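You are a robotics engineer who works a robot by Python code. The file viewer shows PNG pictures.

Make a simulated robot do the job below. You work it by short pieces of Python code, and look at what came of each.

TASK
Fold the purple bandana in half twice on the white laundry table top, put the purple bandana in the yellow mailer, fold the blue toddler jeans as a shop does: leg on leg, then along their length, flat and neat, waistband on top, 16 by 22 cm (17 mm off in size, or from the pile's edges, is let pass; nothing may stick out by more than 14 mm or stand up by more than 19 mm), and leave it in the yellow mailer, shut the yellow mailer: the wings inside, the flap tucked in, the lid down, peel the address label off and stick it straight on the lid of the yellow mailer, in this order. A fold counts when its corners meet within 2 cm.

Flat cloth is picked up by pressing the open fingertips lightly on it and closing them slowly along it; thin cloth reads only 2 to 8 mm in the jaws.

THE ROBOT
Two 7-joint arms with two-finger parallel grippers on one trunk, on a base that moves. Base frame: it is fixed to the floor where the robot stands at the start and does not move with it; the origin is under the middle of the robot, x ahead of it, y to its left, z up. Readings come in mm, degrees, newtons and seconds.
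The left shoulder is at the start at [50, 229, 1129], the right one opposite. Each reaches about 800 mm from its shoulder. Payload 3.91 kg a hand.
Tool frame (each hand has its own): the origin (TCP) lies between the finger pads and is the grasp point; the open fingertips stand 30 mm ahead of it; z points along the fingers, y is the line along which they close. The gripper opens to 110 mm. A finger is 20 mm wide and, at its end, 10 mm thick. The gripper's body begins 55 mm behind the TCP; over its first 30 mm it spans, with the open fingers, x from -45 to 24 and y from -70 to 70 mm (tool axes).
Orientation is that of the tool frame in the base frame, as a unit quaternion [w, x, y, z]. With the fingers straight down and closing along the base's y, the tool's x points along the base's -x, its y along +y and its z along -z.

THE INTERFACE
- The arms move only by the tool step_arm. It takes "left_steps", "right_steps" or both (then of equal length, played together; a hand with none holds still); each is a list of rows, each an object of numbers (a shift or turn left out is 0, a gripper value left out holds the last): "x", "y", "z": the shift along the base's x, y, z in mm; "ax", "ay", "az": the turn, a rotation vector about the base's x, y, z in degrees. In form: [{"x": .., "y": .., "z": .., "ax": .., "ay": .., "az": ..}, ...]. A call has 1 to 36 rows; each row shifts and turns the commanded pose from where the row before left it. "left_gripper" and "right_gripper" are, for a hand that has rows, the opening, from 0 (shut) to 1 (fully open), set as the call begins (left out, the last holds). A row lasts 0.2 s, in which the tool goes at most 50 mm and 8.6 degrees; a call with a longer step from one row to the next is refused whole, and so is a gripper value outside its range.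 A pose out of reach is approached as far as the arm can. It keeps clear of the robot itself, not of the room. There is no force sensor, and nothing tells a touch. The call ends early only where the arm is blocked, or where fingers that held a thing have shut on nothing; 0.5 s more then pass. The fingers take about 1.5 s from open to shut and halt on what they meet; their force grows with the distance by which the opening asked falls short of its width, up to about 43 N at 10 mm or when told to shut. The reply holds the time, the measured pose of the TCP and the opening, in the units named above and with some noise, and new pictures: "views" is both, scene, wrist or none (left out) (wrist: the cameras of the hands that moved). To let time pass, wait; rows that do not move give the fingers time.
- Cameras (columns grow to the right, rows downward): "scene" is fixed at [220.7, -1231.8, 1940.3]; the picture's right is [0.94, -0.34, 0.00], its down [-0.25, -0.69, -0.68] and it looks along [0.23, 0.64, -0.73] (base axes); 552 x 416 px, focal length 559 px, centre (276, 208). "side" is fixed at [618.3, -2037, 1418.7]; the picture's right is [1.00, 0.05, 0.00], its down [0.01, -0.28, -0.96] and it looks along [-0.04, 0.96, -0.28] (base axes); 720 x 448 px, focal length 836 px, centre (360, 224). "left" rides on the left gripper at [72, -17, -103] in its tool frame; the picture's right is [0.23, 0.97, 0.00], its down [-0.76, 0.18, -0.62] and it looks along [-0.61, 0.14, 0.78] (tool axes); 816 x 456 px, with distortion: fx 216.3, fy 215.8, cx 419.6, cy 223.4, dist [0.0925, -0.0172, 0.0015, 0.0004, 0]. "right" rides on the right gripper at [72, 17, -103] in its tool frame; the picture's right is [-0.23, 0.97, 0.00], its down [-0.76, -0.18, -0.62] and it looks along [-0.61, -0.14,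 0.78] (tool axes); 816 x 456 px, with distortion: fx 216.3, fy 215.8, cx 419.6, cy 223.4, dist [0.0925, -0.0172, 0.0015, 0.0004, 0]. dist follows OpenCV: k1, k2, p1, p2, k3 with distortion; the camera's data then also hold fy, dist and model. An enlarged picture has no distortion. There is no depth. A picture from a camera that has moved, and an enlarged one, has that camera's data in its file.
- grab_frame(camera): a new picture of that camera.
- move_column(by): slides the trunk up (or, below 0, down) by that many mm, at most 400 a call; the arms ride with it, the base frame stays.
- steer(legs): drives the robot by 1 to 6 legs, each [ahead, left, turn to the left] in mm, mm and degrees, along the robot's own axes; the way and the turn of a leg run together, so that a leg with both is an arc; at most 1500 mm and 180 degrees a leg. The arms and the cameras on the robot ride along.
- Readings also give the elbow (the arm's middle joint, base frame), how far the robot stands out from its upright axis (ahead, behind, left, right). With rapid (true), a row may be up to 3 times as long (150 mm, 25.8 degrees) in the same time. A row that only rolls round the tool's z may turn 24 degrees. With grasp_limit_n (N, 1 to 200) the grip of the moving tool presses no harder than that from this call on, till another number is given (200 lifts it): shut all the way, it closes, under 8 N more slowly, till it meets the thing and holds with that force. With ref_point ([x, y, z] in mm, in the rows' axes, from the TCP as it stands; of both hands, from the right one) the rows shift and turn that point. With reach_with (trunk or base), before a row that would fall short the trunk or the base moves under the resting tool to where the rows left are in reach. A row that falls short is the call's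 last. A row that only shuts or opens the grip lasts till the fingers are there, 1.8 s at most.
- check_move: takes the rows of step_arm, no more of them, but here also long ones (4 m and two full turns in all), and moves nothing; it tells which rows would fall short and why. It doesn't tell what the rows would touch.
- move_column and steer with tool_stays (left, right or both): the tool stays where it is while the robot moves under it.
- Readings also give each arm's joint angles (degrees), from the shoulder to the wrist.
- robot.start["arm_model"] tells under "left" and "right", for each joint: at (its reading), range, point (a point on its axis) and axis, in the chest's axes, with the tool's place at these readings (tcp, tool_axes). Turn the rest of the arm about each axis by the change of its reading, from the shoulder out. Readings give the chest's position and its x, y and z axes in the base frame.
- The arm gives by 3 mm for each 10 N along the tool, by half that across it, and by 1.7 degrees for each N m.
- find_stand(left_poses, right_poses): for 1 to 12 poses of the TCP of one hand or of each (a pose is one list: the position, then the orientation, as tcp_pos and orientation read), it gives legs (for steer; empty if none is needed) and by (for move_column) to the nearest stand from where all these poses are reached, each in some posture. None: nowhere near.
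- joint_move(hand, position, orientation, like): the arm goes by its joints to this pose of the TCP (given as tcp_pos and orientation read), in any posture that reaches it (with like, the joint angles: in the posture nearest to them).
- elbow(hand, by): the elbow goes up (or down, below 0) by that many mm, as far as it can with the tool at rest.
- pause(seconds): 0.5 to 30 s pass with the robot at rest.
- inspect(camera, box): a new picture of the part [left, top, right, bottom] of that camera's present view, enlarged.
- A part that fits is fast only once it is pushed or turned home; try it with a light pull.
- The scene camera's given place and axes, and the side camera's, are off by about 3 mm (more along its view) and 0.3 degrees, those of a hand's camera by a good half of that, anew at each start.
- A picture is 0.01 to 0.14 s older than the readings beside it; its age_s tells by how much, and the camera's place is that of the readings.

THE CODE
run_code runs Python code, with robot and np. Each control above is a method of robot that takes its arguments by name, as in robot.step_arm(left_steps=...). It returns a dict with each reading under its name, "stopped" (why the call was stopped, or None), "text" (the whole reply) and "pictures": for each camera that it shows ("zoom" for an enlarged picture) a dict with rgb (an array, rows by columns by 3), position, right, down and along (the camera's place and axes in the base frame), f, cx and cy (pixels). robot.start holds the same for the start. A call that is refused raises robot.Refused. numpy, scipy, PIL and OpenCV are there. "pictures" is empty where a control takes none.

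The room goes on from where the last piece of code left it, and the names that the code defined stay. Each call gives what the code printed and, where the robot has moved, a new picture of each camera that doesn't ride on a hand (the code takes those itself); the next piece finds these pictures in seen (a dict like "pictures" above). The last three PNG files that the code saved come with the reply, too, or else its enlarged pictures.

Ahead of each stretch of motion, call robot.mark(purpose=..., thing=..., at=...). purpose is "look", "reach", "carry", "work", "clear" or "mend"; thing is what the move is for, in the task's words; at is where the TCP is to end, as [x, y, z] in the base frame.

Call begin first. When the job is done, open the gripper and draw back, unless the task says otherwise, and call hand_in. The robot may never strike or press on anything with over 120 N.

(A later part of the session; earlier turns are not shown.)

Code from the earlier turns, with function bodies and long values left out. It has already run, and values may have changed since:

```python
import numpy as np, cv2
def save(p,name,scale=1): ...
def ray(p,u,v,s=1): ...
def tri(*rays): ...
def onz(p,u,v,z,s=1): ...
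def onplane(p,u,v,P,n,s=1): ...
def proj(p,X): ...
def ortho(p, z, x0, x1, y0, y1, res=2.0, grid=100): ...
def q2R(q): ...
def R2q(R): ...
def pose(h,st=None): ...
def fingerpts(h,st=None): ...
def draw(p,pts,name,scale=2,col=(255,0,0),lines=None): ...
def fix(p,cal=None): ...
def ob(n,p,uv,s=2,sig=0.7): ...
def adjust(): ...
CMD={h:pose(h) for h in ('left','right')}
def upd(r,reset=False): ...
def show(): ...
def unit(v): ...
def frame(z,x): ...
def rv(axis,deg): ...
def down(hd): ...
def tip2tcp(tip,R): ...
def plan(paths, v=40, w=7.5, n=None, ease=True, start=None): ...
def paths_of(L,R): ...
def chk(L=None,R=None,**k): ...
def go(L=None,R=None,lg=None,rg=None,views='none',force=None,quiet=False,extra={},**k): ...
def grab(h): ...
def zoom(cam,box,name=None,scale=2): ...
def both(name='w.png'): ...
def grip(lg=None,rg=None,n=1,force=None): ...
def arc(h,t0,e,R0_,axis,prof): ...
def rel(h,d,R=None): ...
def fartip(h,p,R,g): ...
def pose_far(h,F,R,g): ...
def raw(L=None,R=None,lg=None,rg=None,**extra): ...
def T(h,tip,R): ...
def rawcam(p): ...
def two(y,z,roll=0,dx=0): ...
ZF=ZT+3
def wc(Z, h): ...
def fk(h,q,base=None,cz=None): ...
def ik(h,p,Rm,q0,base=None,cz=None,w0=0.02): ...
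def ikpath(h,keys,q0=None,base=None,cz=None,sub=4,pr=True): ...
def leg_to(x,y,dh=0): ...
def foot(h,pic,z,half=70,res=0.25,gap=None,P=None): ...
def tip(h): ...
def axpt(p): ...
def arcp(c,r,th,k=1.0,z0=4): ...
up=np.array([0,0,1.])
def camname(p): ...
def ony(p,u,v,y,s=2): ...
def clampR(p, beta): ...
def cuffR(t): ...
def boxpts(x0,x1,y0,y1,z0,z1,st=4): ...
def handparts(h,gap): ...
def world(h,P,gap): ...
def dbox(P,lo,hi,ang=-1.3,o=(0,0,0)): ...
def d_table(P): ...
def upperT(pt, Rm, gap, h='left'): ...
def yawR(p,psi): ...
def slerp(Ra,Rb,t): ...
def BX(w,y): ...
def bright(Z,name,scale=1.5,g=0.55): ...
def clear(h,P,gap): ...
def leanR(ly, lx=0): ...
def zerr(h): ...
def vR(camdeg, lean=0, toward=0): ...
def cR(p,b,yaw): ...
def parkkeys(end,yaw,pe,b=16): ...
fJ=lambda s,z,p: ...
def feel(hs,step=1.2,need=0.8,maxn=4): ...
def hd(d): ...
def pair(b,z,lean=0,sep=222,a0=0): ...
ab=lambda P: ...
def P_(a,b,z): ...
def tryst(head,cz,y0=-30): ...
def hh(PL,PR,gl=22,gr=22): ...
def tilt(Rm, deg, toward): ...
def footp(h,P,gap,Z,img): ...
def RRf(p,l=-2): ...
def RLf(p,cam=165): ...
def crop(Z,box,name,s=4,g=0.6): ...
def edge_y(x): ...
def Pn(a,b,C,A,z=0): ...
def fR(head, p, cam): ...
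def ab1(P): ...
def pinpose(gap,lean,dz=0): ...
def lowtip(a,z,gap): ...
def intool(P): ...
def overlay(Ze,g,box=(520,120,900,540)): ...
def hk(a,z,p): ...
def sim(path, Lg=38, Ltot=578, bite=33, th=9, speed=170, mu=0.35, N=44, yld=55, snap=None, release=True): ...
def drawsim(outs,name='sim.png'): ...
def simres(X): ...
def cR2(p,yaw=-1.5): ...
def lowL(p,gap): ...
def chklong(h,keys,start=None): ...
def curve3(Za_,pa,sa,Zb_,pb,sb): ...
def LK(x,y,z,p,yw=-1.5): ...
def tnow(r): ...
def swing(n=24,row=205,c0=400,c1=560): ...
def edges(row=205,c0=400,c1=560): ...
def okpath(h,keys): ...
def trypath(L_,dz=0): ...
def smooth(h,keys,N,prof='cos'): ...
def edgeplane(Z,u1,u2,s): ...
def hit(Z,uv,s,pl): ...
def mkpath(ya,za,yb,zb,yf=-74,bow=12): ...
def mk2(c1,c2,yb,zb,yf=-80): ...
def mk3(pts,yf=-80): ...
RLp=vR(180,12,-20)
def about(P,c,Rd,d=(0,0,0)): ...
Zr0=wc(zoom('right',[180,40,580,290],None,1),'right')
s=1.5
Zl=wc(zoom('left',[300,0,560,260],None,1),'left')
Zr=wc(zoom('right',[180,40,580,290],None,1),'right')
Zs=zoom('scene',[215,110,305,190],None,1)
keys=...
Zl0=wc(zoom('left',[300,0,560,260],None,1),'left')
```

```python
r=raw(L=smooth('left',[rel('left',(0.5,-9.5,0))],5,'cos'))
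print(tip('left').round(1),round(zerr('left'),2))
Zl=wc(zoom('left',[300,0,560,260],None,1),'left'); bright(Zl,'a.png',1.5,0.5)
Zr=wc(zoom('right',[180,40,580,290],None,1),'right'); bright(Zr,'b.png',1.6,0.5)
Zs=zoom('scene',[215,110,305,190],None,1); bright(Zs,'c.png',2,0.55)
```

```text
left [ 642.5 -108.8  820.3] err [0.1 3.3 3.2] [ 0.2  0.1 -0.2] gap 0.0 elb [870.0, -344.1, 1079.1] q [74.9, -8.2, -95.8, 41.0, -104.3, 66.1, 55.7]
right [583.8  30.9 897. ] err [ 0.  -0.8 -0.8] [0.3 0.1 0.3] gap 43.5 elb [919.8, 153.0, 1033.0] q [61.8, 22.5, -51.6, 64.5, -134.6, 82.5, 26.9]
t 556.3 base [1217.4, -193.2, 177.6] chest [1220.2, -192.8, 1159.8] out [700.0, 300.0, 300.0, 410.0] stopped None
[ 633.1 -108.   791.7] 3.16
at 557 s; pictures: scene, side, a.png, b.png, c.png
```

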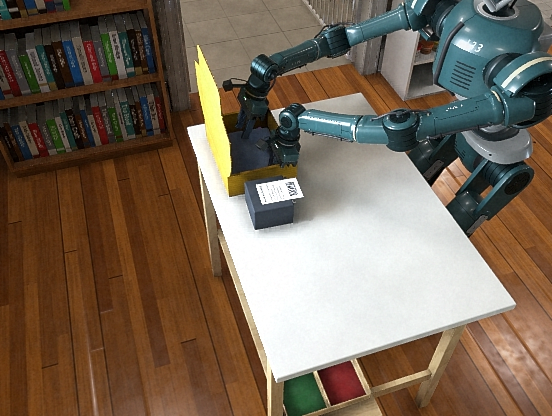

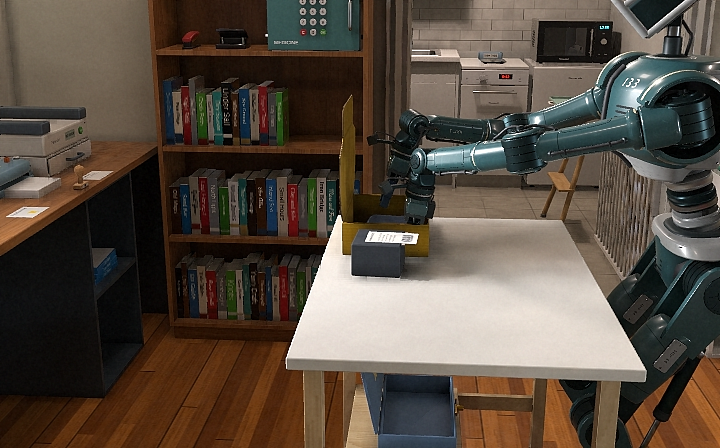

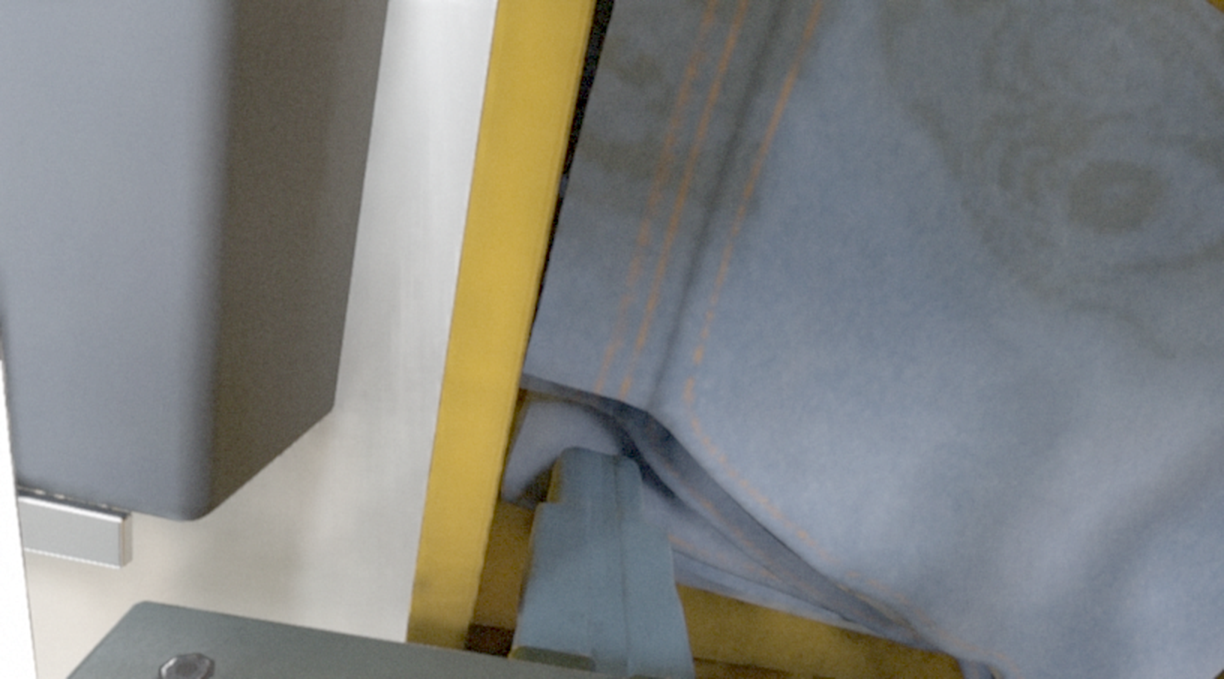

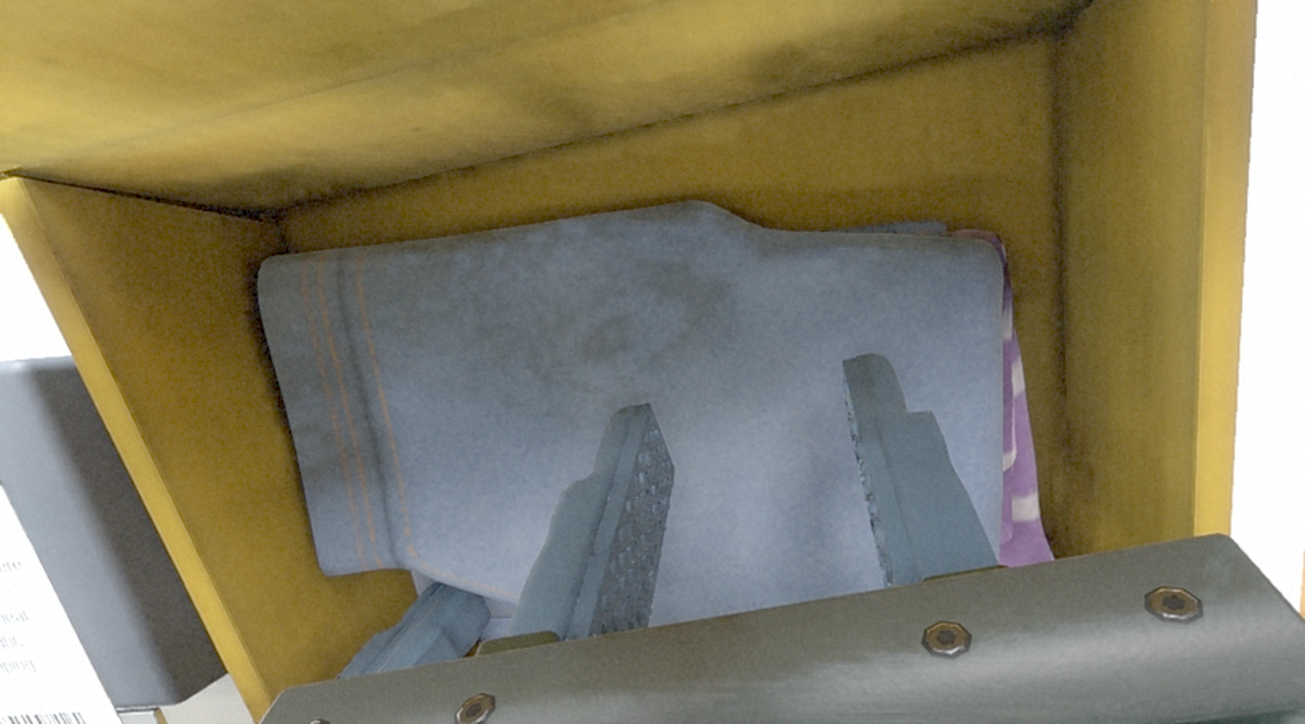

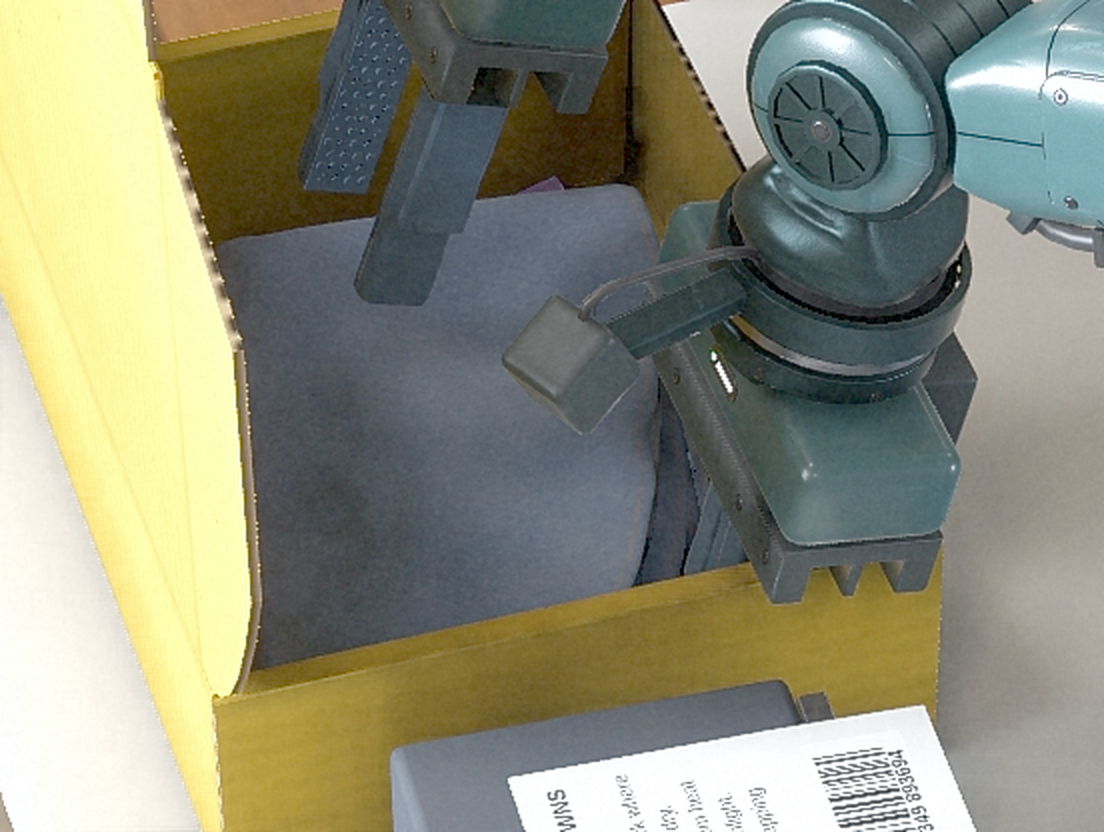

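```python
robot.mark(purpose='work', thing='blue toddler jeans', at=[642,-94,818])
r=raw(L=smooth('left',[rel('left',(-0.5,19,0.5))],7,'cos'))
print(tip('left').round(1),round(zerr('left'),2))
Zl=wc(zoom('left',[300,0,560,260],None,1),'left'); bright(Zl,'a.png',1.5,0.5)
Zr=wc(zoom('right',[180,40,580,290],None,1),'right'); bright(Zr,'b.png',1.6,0.5)
Zs=zoom('scene',[215,110,305,190],None,1); bright(Zs,'c.png',2,0.55)
```

```text
left [641.  -93.6 820.1] err [-0.9 -0.5  2.5] [-0.3  0.2  0.1] gap 0.0 elb [878.0, -319.1, 1078.1] q [74.5, -13.1, -95.6, 33.7, -103.9, 66.4, 53.4]
right [583.7  30.6 897.1] err [-0.1 -1.1 -0.7] [0.3 0.  0.3] gap 43.5 elb [919.8, 153.0, 1033.0] q [61.8, 22.5, -51.6, 64.5, -134.6, 82.5, 26.9]
t 558.2 base [1217.4, -193.2, 177.6] chest [1220.1, -193.2, 1159.7] out [700.0, 300.0, 300.0, 410.0] stopped None
[631.5 -93.2 791.5] 2.46
at 558 s; pictures: scene, side, a.png, b.png, c.png
```

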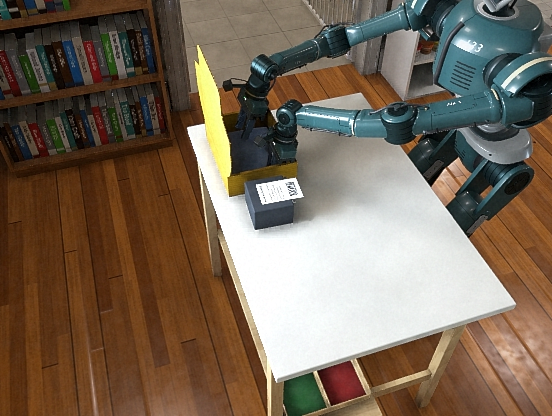

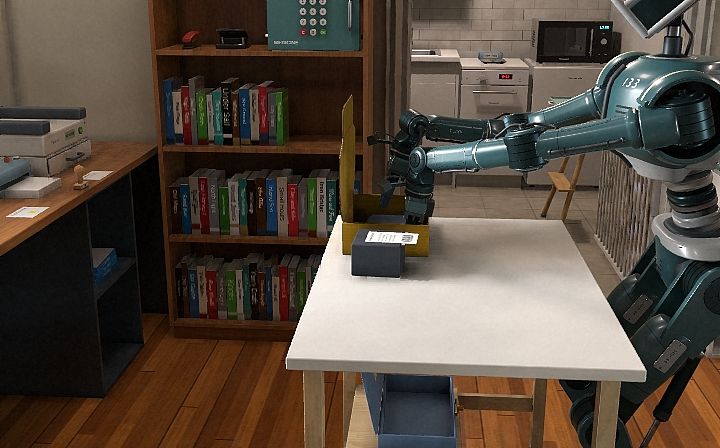

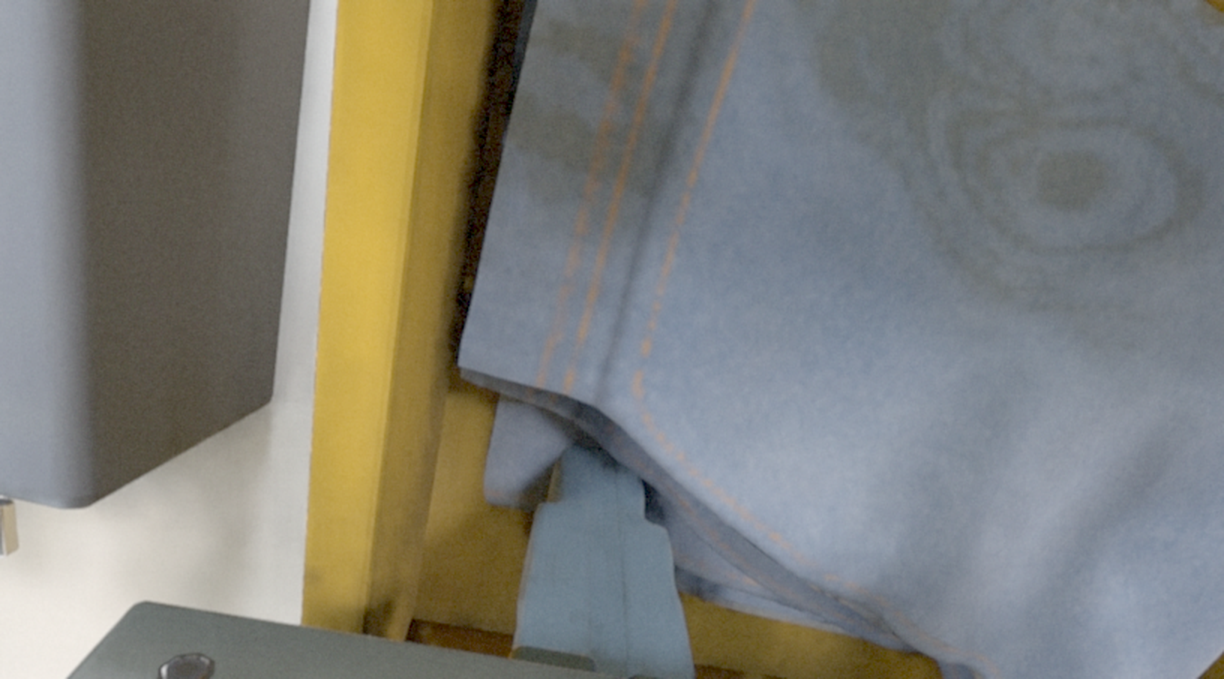

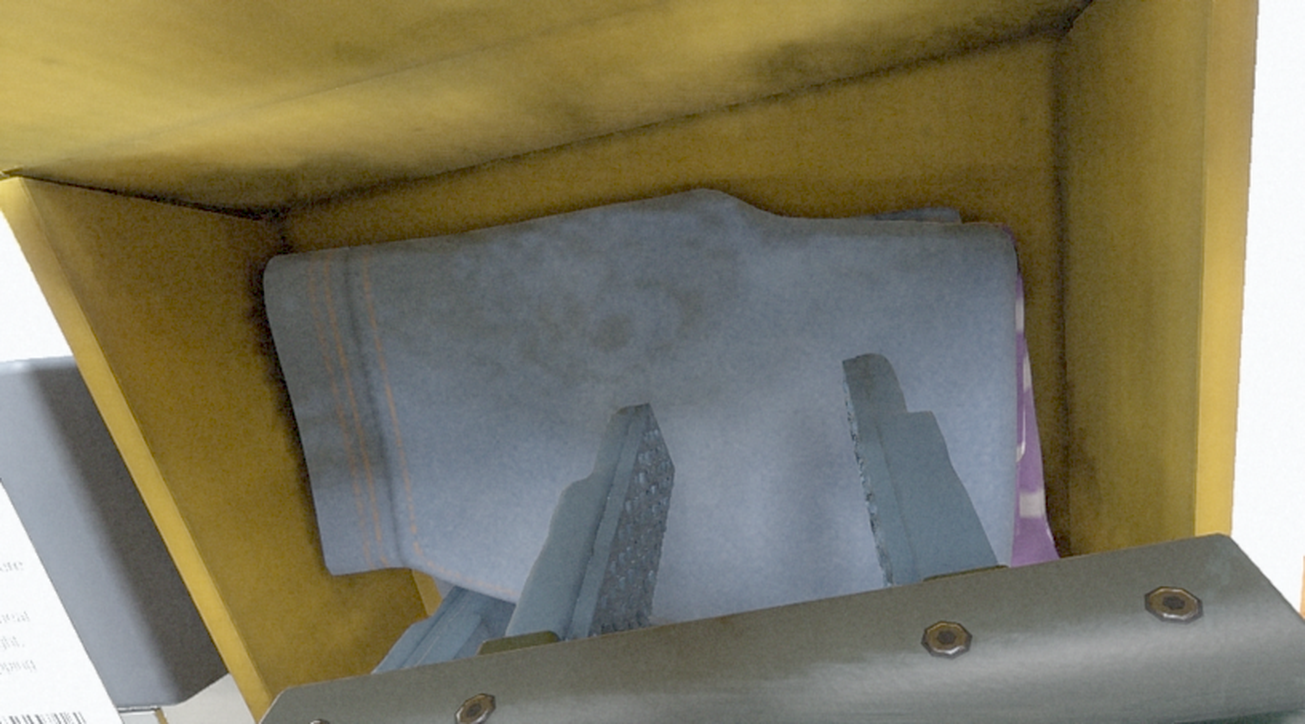

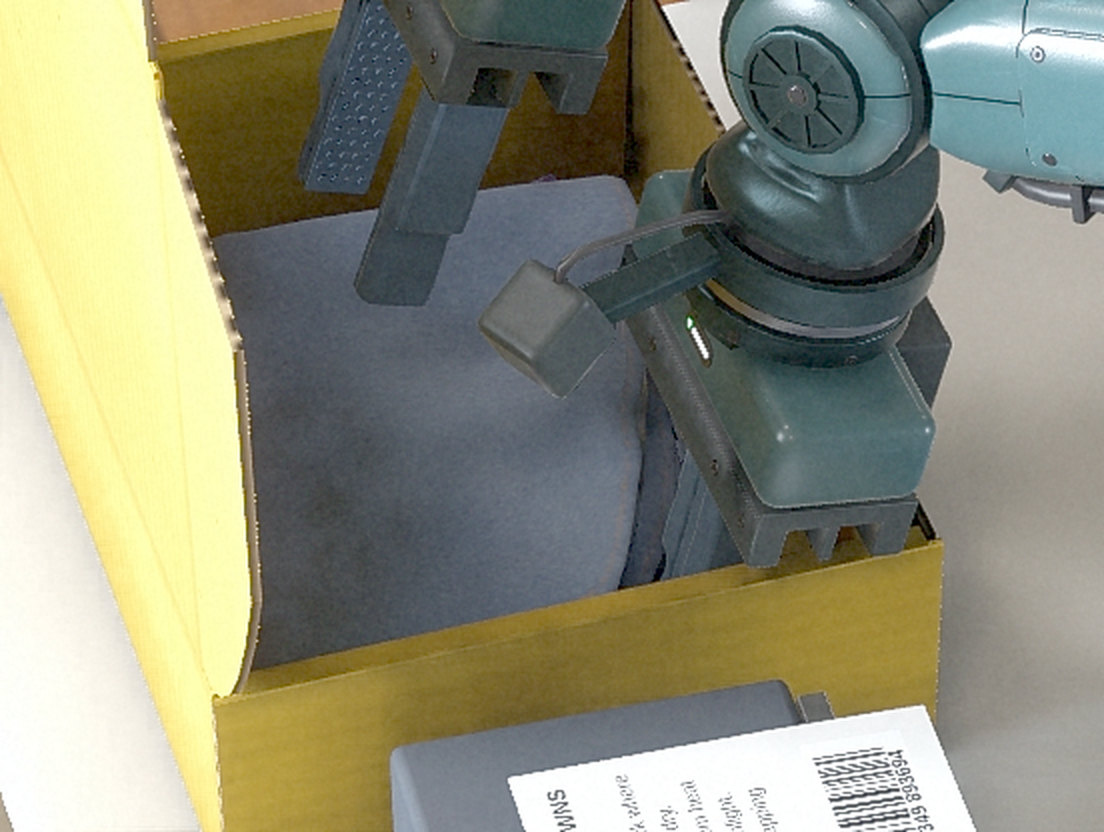

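```python
s=1.6
for uv in [(1015,240),(1017,330),(1016,480),(1011,560)]: print(' nose2',onz(Zr,*uv,810,s).round(1))
for uv in [(263,275),(287,400),(327,574)]: print(' waist',onz(Zr,*uv,820,s).round(1))
for uv in [(277,255),(500,224),(705,189),(780,215),(958,210)]: print(' seam',onz(Zr,*uv,797,s).round(1))
for uv in [(1020,270),(1037,440),(1058,555)]: print(' bandana',onz(Zr,*uv,783,s).round(1))
print('waist corner',tri(ray(Zl,458,365,1.5),ray(Zr,327,574,1.6)))
s=1.5
print('L waist up',onz(Zl,458,365,822,s).round(1),onz(Zl,535,5,820,s).round(1),'low',onz(Zl,461,378,812,s).round(1))
print('L fold1',onz(Zl,484,490,795,s).round(1),onz(Zl,498,400,798,s).round(1))
Zd=zoom('side',[352,200,422,232],None,1); bright(Zd,'b.png',2,0.5)
Zr3=wc(zoom('right',[230,100,400,270],None,1),'right'); bright(Zr3,'a.png',1.6,0.5)
```

```text
nose2 [543.9 105.8 810. ]
 nose2 [568.2 104.2 810. ]
 nose2 [613.2 100.  810. ]
 nose2 [639.8  96.1 810. ]
 waist [ 507.2 -107.1  820. ]
 waist [ 542.2 -116.1  820. ]
 waist [ 599.2 -128.4  820. ]
 seam [ 497.7 -117.9  797. ]
 seam [505.2 -42.5 797. ]
 seam [509.9  22.3 797. ]
 seam [521.7  42.9 797. ]
 seam [531.9  94.4 797. ]
 bandana [552.5 114.6 783. ]
 bandana [608.9 115.5 783. ]
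 bandana [653.1 119.5 783. ]
waist corner (array([ 602.2, -129.3,  819.1]), [2.7, 2.7])
L waist up [ 604.4 -128.9  822. ] [ 551.4 -124.5  820. ] low [ 608.4 -128.6  812. ]
L fold1 [ 637.3 -120.4  795. ] [ 614.1 -120.5  798. ]
at 558 s; pictures: b.png, a.png
```

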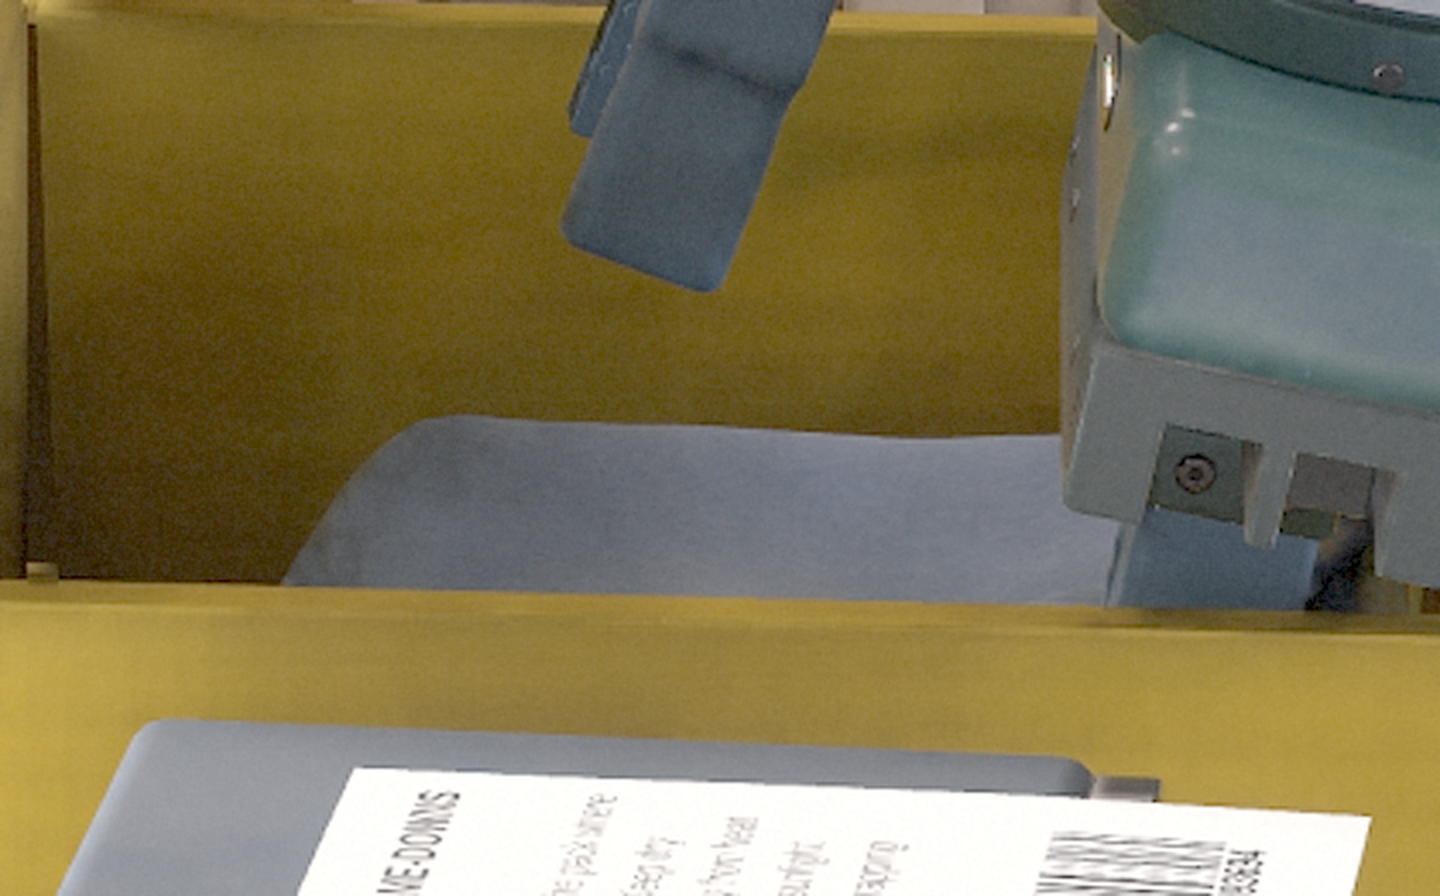

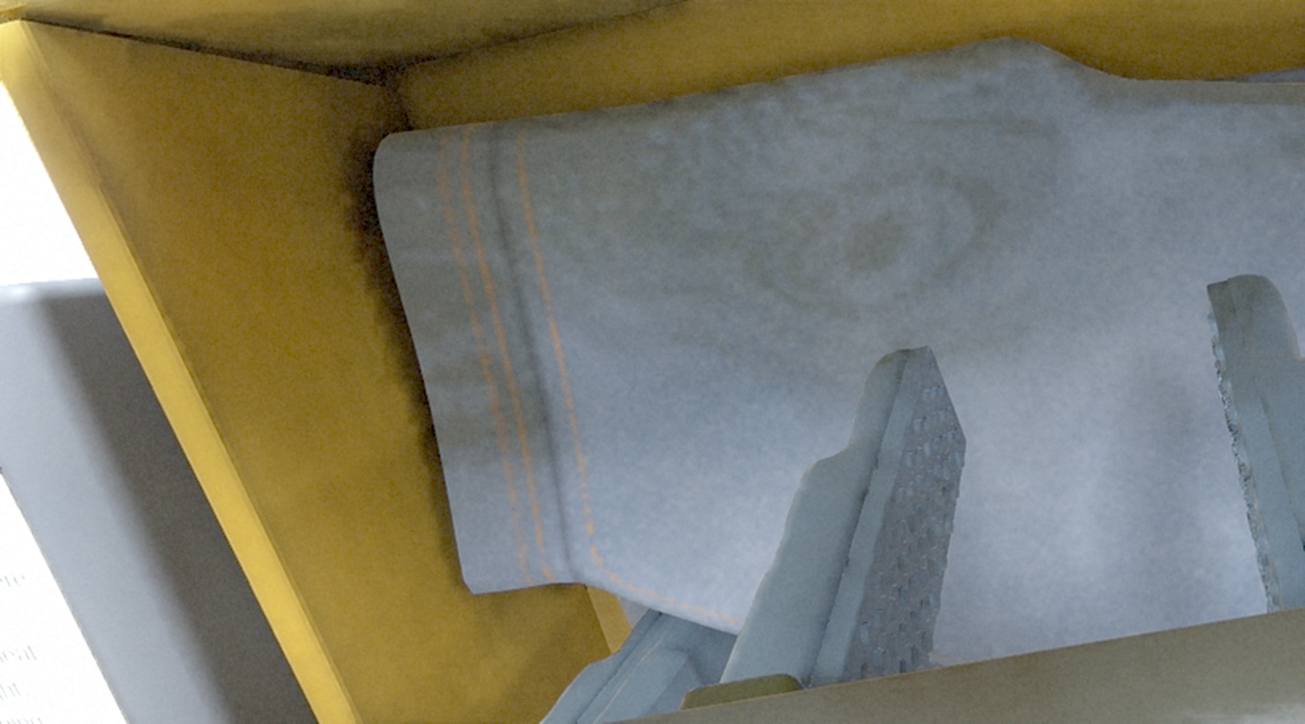

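```python
Rw=vR(180,25,-35)
kl=[T('left',np.array([638.,-96,830]),RLp),T('left',np.array([650.,-112,895]),slerp(RLp,Rw,0.5)),T('left',np.array([690.,-215,935]),Rw)]
robot.mark(purpose='clear', thing='blue toddler jeans', at=[float(v) for v in np.round(kl[-1][0])])
PL=smooth('left',kl,12,'cos')
print([min(v[0] for v in clear('left',a,0).values()) for a in PL], okpath('left',kl)[:80])
kl1=PL[:8]
r=raw(L=PL)
Zr=wc(zoom('right',[180,40,580,290],None,1),'right'); bright(Zr,'b.png',1.6,0.5)
Zs=zoom('scene',[215,110,305,190],None,1); bright(Zs,'c.png',2,0.55)
Zl=wc(grab('left'),'left'); bright(Zl,'a.png',1.8,0.5)
```

```text
[4, 10, 15, 14, 16, 34, 52, 68, 80, 83, 84, 84] every row is in reach
left [ 703.7 -220.1  962.4] err [-0.2  0.7  0.9] [-0.   0.1  0. ] gap 0.0 elb [876.9, -547.1, 1149.1] q [87.3, 30.1, -91.6, 100.5, -109.2, 68.1, 79.0]
right [583.5  30.8 896.7] err [-0.3 -0.9 -1.1] [0.3 0.  0.3] gap 43.5 elb [920.1, 152.2, 1033.9] q [61.6, 22.5, -51.7, 64.4, -134.7, 82.2, 26.9]
t 560.9 base [1217.4, -193.2, 177.6] chest [1219.8, -193.0, 1162.4] out [700.0, 300.0, 430.0, 410.0] stopped None
at 561 s; pictures: scene, side, b.png, c.png, a.png
```

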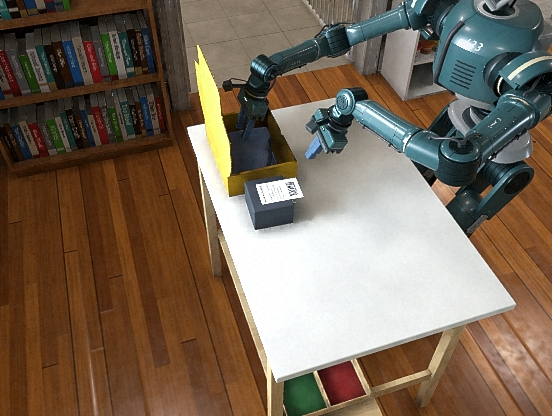

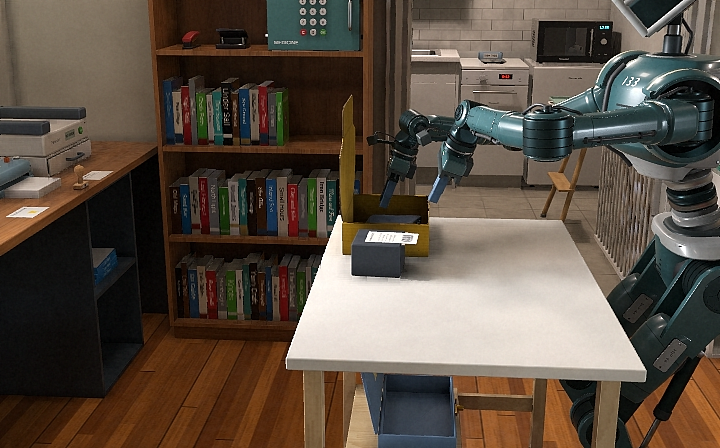

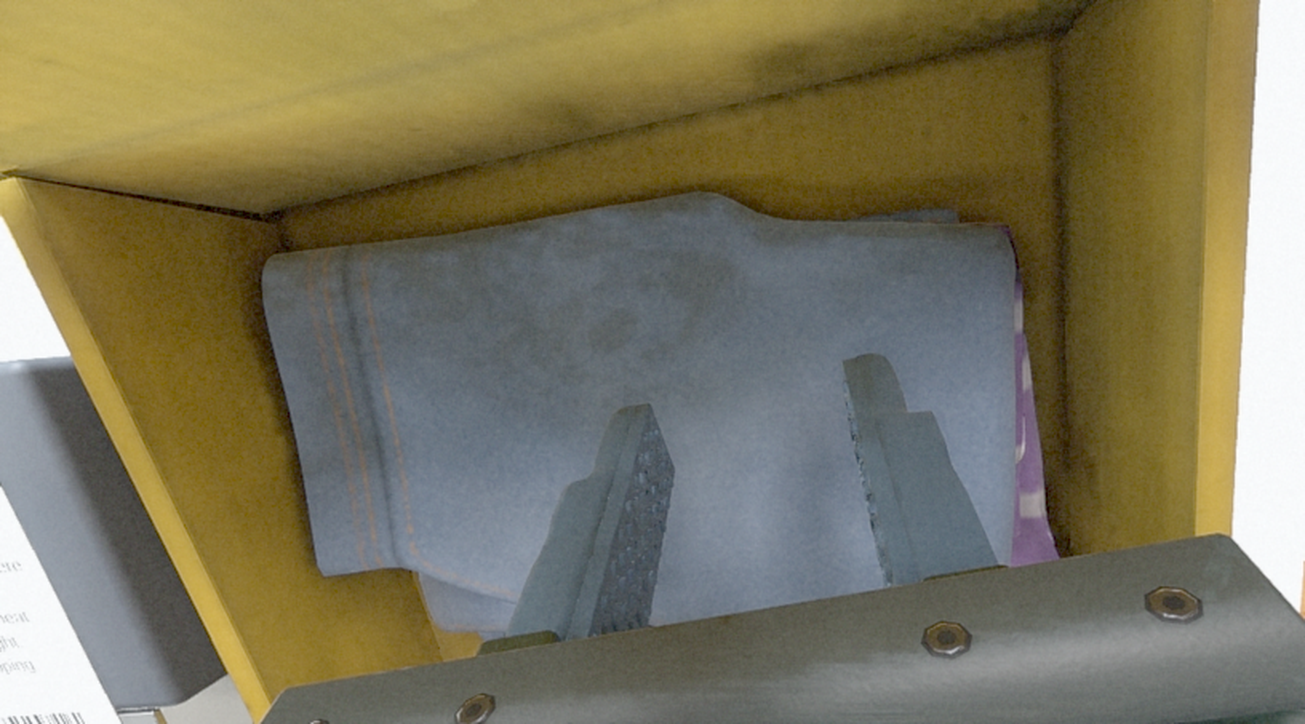

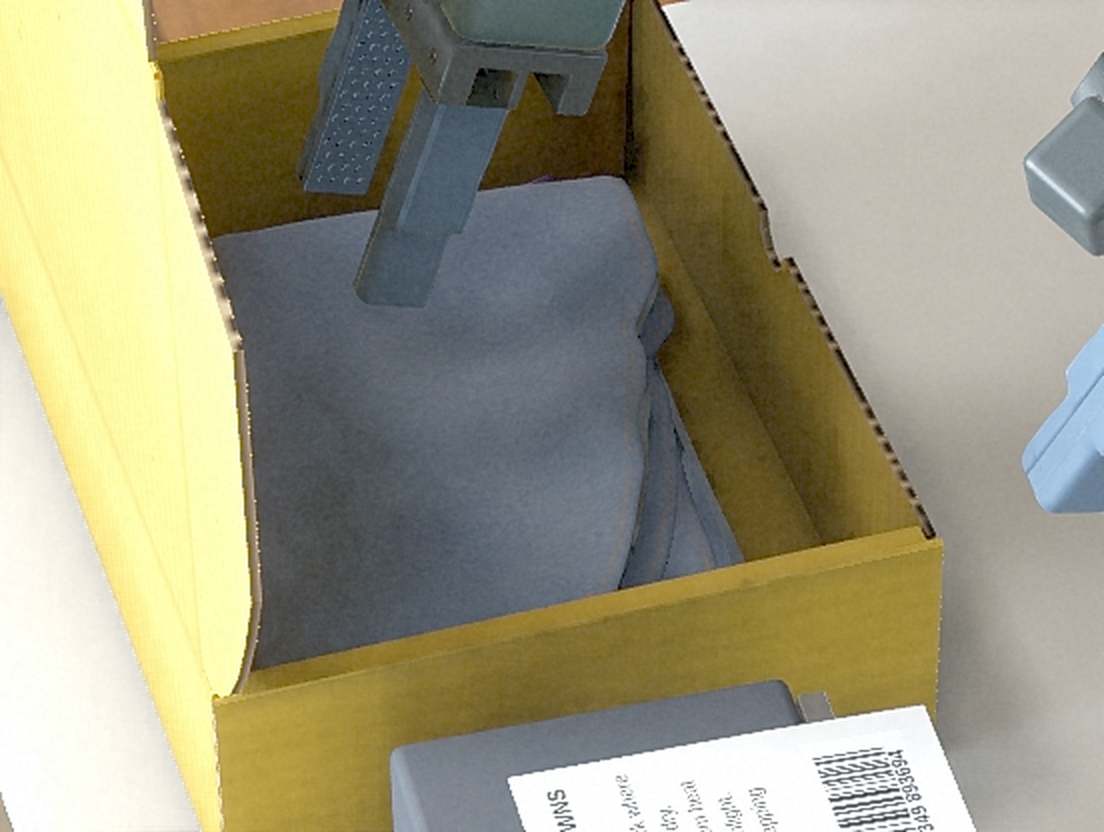

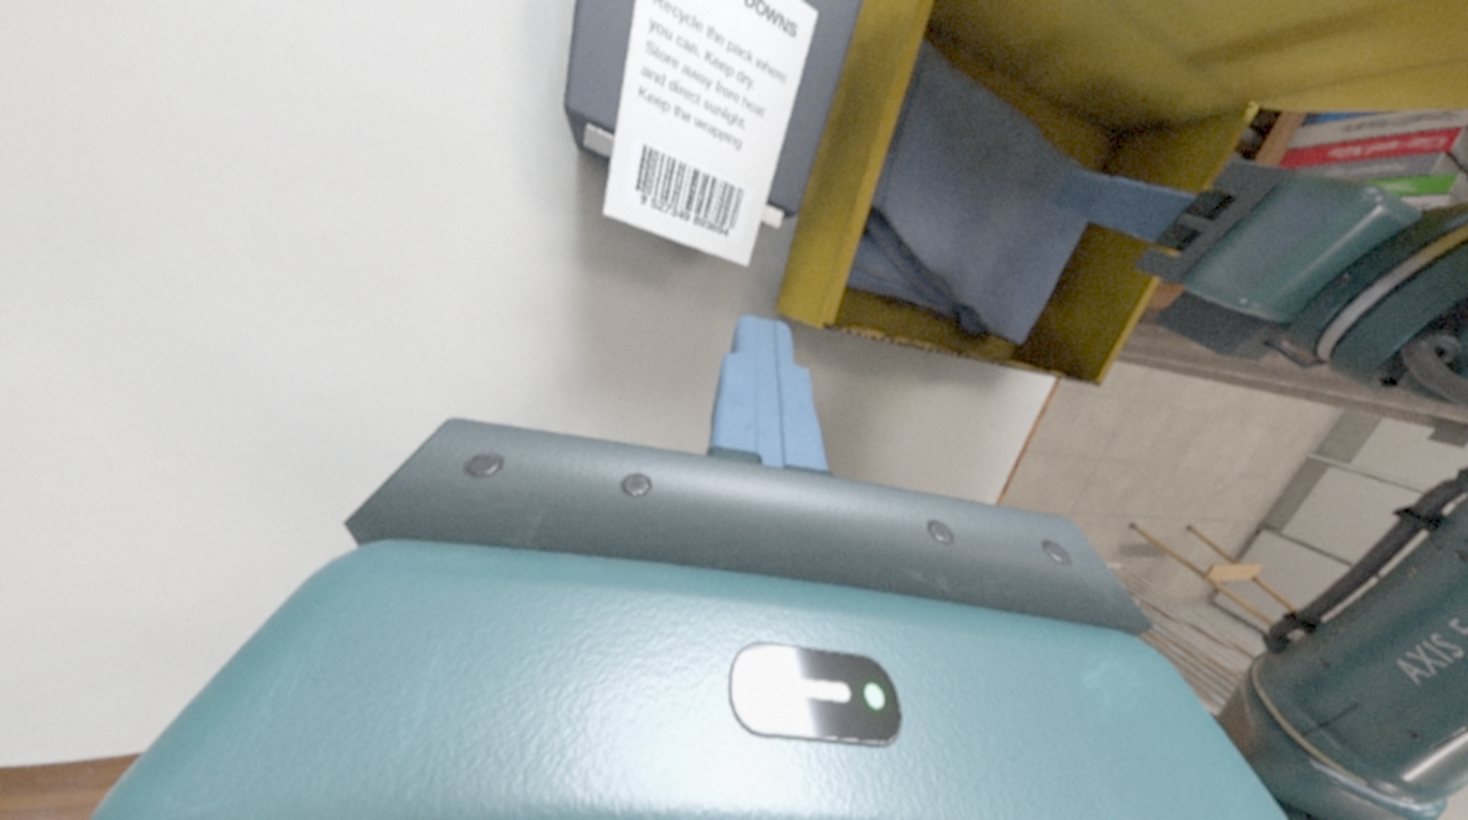

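```python
RP=vR(180,12,0)
k=T('right',np.array([590.,-62,865]),RP)
robot.mark(purpose='reach', thing='blue toddler jeans', at=[float(v) for v in np.round(k[0])])
print(okpath('right',[k,T('right',np.array([588.,-68,793]),RP)])[:100], clear('right',T('right',np.array([588.,-68,793]),RP),44), hh(CMD['left'],k,0,44))
r=raw(R=smooth('right',[k],8,'cos'))
Zr=wc(zoom('right',[280,60,680,280],None,1),'right'); bright(Zr,'a.png',1.8,0.5)
Zl=wc(zoom('left',[460,60,620,210],None,1),'left'); bright(Zl,'b.png',1.6,0.45)
Zd=zoom('side',[352,200,432,232],None,1); bright(Zd,'c.png',2,0.5)
```

```text
every row is in reach {'wall-y': (13, 'rail'), 'wall+y': (138, 'rail'), 'front': (30, 'back'), 'lid': (24, 'cam'), 'disp': (49, 'rail')} (87, 'rail', 'wrist')
left [ 703.9 -220.1  962.4] err [0.  0.7 0.9] [-0.1  0.1  0. ] gap 0.0 elb [877.1, -546.1, 1149.1] q [87.3, 30.1, -91.6, 100.5, -109.1, 68.2, 79.0]
right [597.4 -61.3 900.8] err [-0.3 -1.  -1.1] [0.  0.  0.2] gap 43.5 elb [895.1, 89.0, 1048.0] q [66.0, 10.3, -54.8, 56.6, -133.4, 89.6, 32.5]
t 562.8 base [1217.4, -193.2, 177.6] chest [1219.9, -192.9, 1162.4] out [700.0, 300.0, 430.0, 340.0] stopped None
at 563 s; pictures: scene, side, a.png, b.png, c.png
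```

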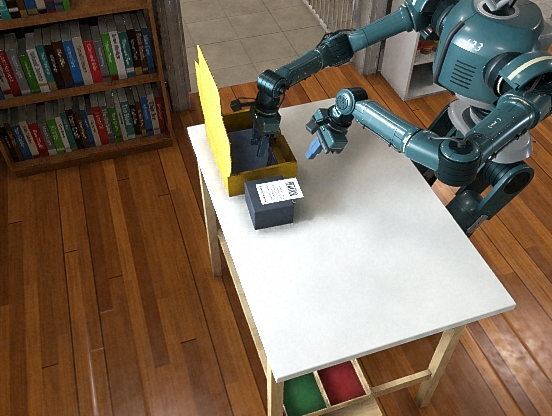

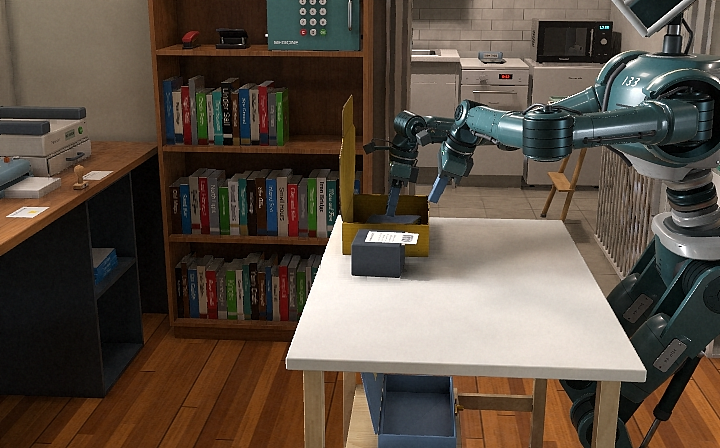

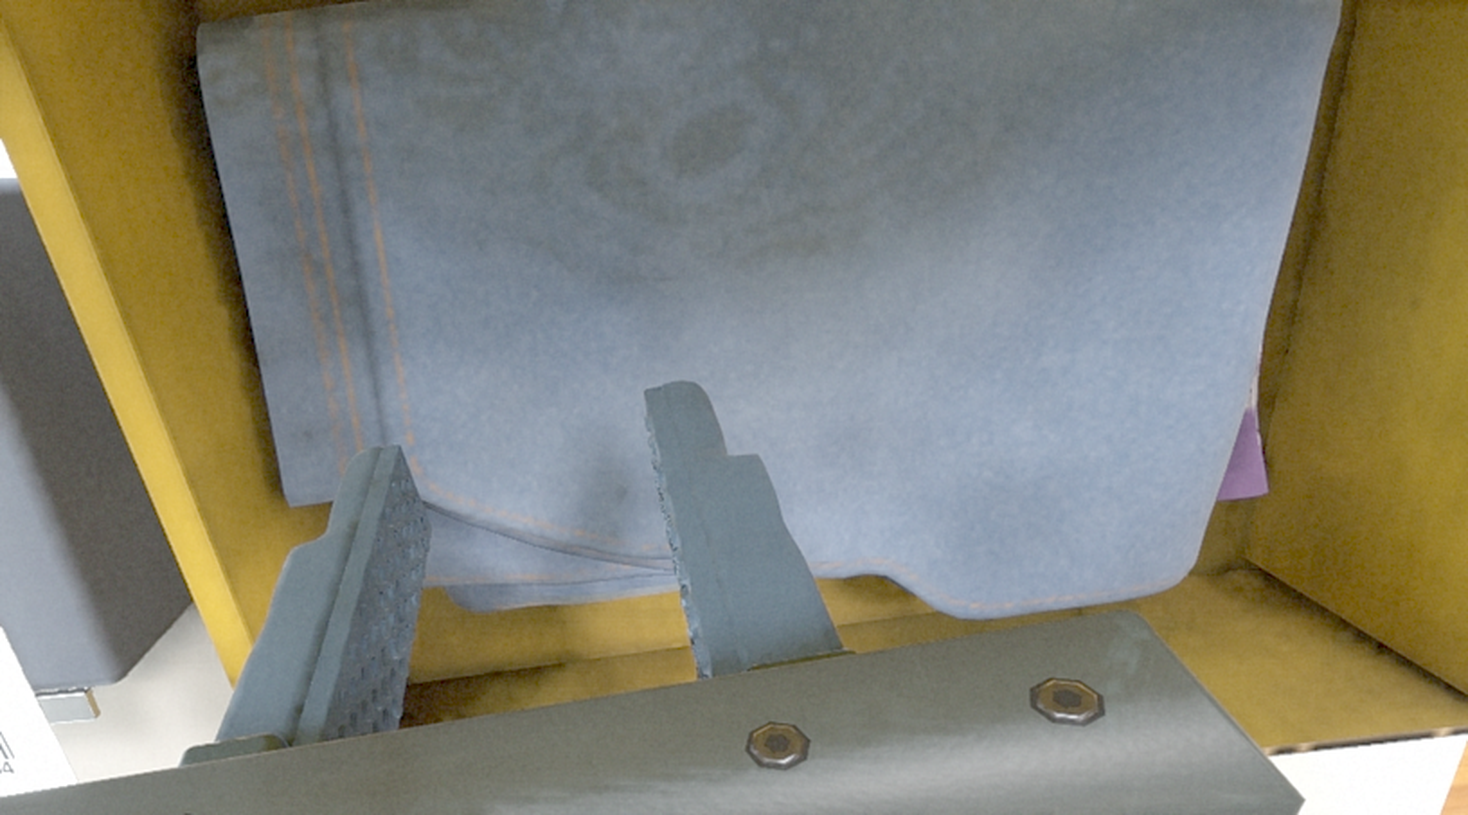

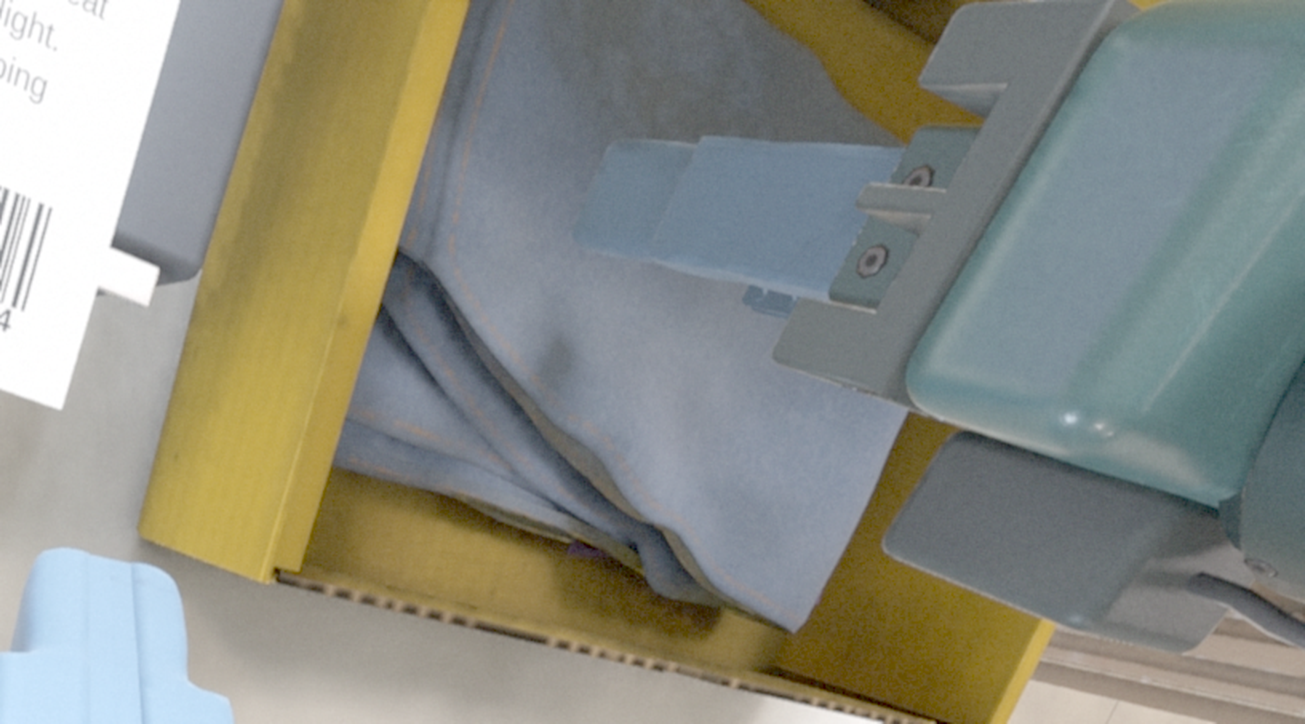

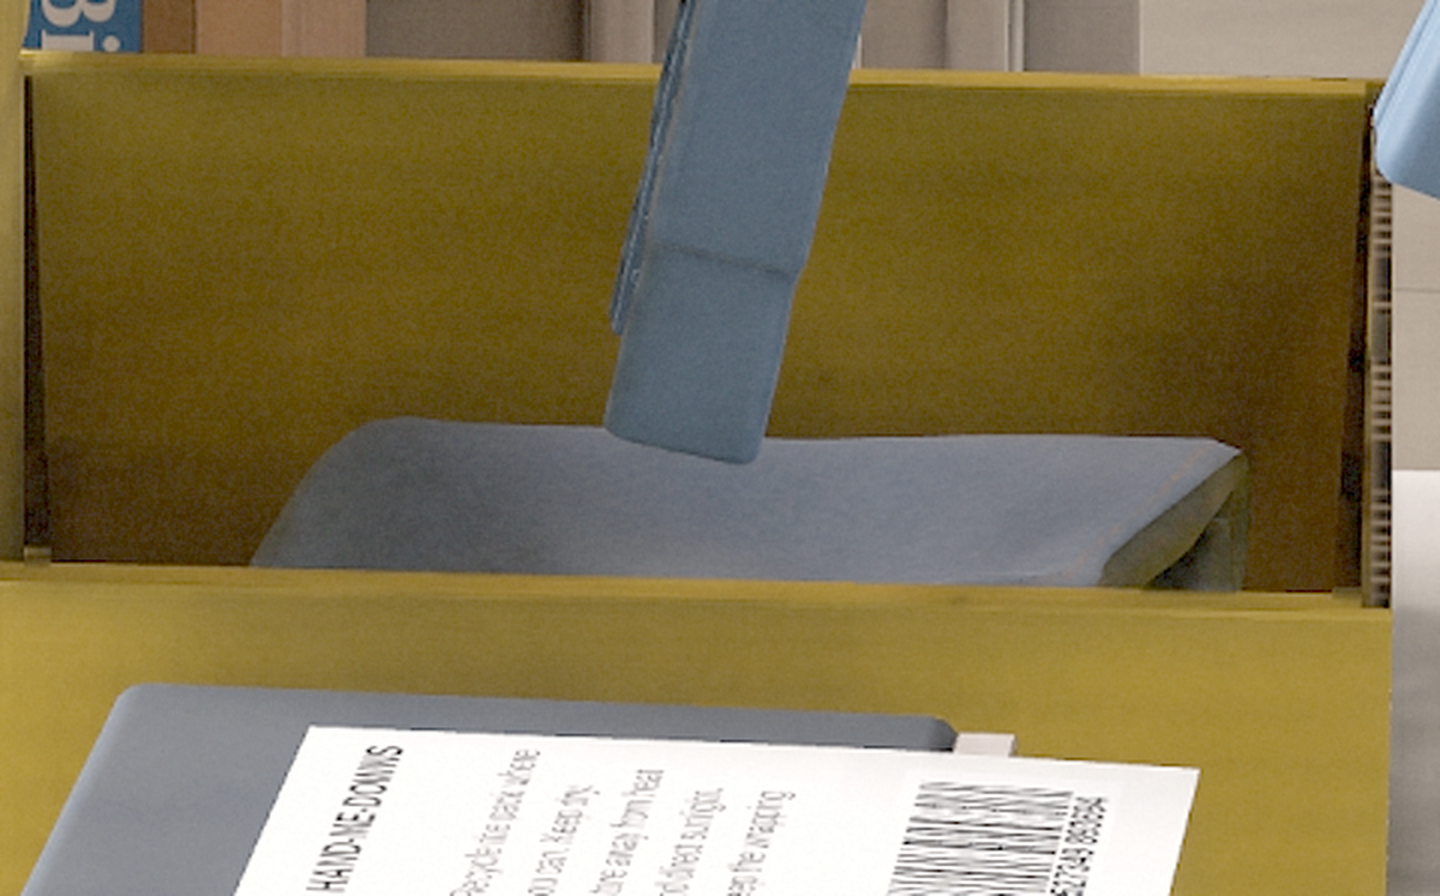

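```python
k=T('right',np.array([588.,-74,796]),RP)
robot.mark(purpose='work', thing='blue toddler jeans', at=[float(v) for v in np.round(k[0]+[0,12,0])])
r=raw(R=smooth('right',[T('right',np.array([588.,-73,825]),RP),k],8,'cos'))
print(tip('right').round(1),round(zerr('right'),2))
for i in range(3):
    if zerr('right')>2.0: break
    go(R=[rel('right',(0,0,-2))],quiet=True); print(tip('right').round(1),round(zerr('right'),2))
Zr0=wc(zoom('right',[200,20,700,280],None,1),'right'); bright(Zr0,'c.png',1.6,0.5)
p0,R0=CMD['right']; c=p0+30*R0[:,2]
r=raw(R=smooth('right',[about(CMD['right'],c,rv(up,2.0),(0,12,0))],6,'cos'))
print(tip('right').round(1),round(zerr('right'),2))
Zr=wc(zoom('right',[200,20,700,280],None,1),'right'); bright(Zr,'a.png',1.6,0.5)
Zs=zoom('scene',[215,110,305,190],None,1); bright(Zs,'b.png',2,0.55)
```

```text
left [ 704.5 -220.3  962.8] err [0.6 0.5 1.3] [-0.1  0.1  0. ] gap 0.0 elb [877.0, -547.2, 1147.0] q [87.5, 30.1, -91.5, 100.6, -108.8, 68.4, 78.9]
right [595.4 -73.  836.2] err [-0.3 -0.7  3.3] [-0.1  0.3  0.2] gap 43.5 elb [901.1, 67.9, 1025.1] q [62.1, 6.4, -56.0, 48.7, -136.5, 81.3, 30.9]
t 564.5 base [1217.4, -193.1, 177.6] chest [1220.6, -193.0, 1159.7] out [700.0, 300.0, 430.0, 320.0] stopped None
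[587.5 -74.8 799.3] 3.26
left [ 704.1 -220.7  962.5] err [0.2 0.1 1. ] [-0.1  0.1  0. ] gap 0.0 elb [877.0, -547.2, 1147.0] q [87.5, 30.1, -91.5, 100.5, -108.8, 68.4, 78.9]
right [595.2 -64.5 836.4] err [-0.5 -4.4  3.5] [-0.4  0.3  0.1] gap 43.5 elb [902.1, 76.0, 1023.9] q [61.9, 8.0, -55.9, 49.8, -135.4, 81.1, 28.3]
t 566.0 base [1217.4, -193.2, 177.6] chest [1220.2, -193.3, 1159.6] out [700.0, 300.0, 430.0, 330.0] stopped None
[587.3 -66.6 799.5] 3.46
at 566 s; pictures: scene, side, c.png, a.png, b.png
```

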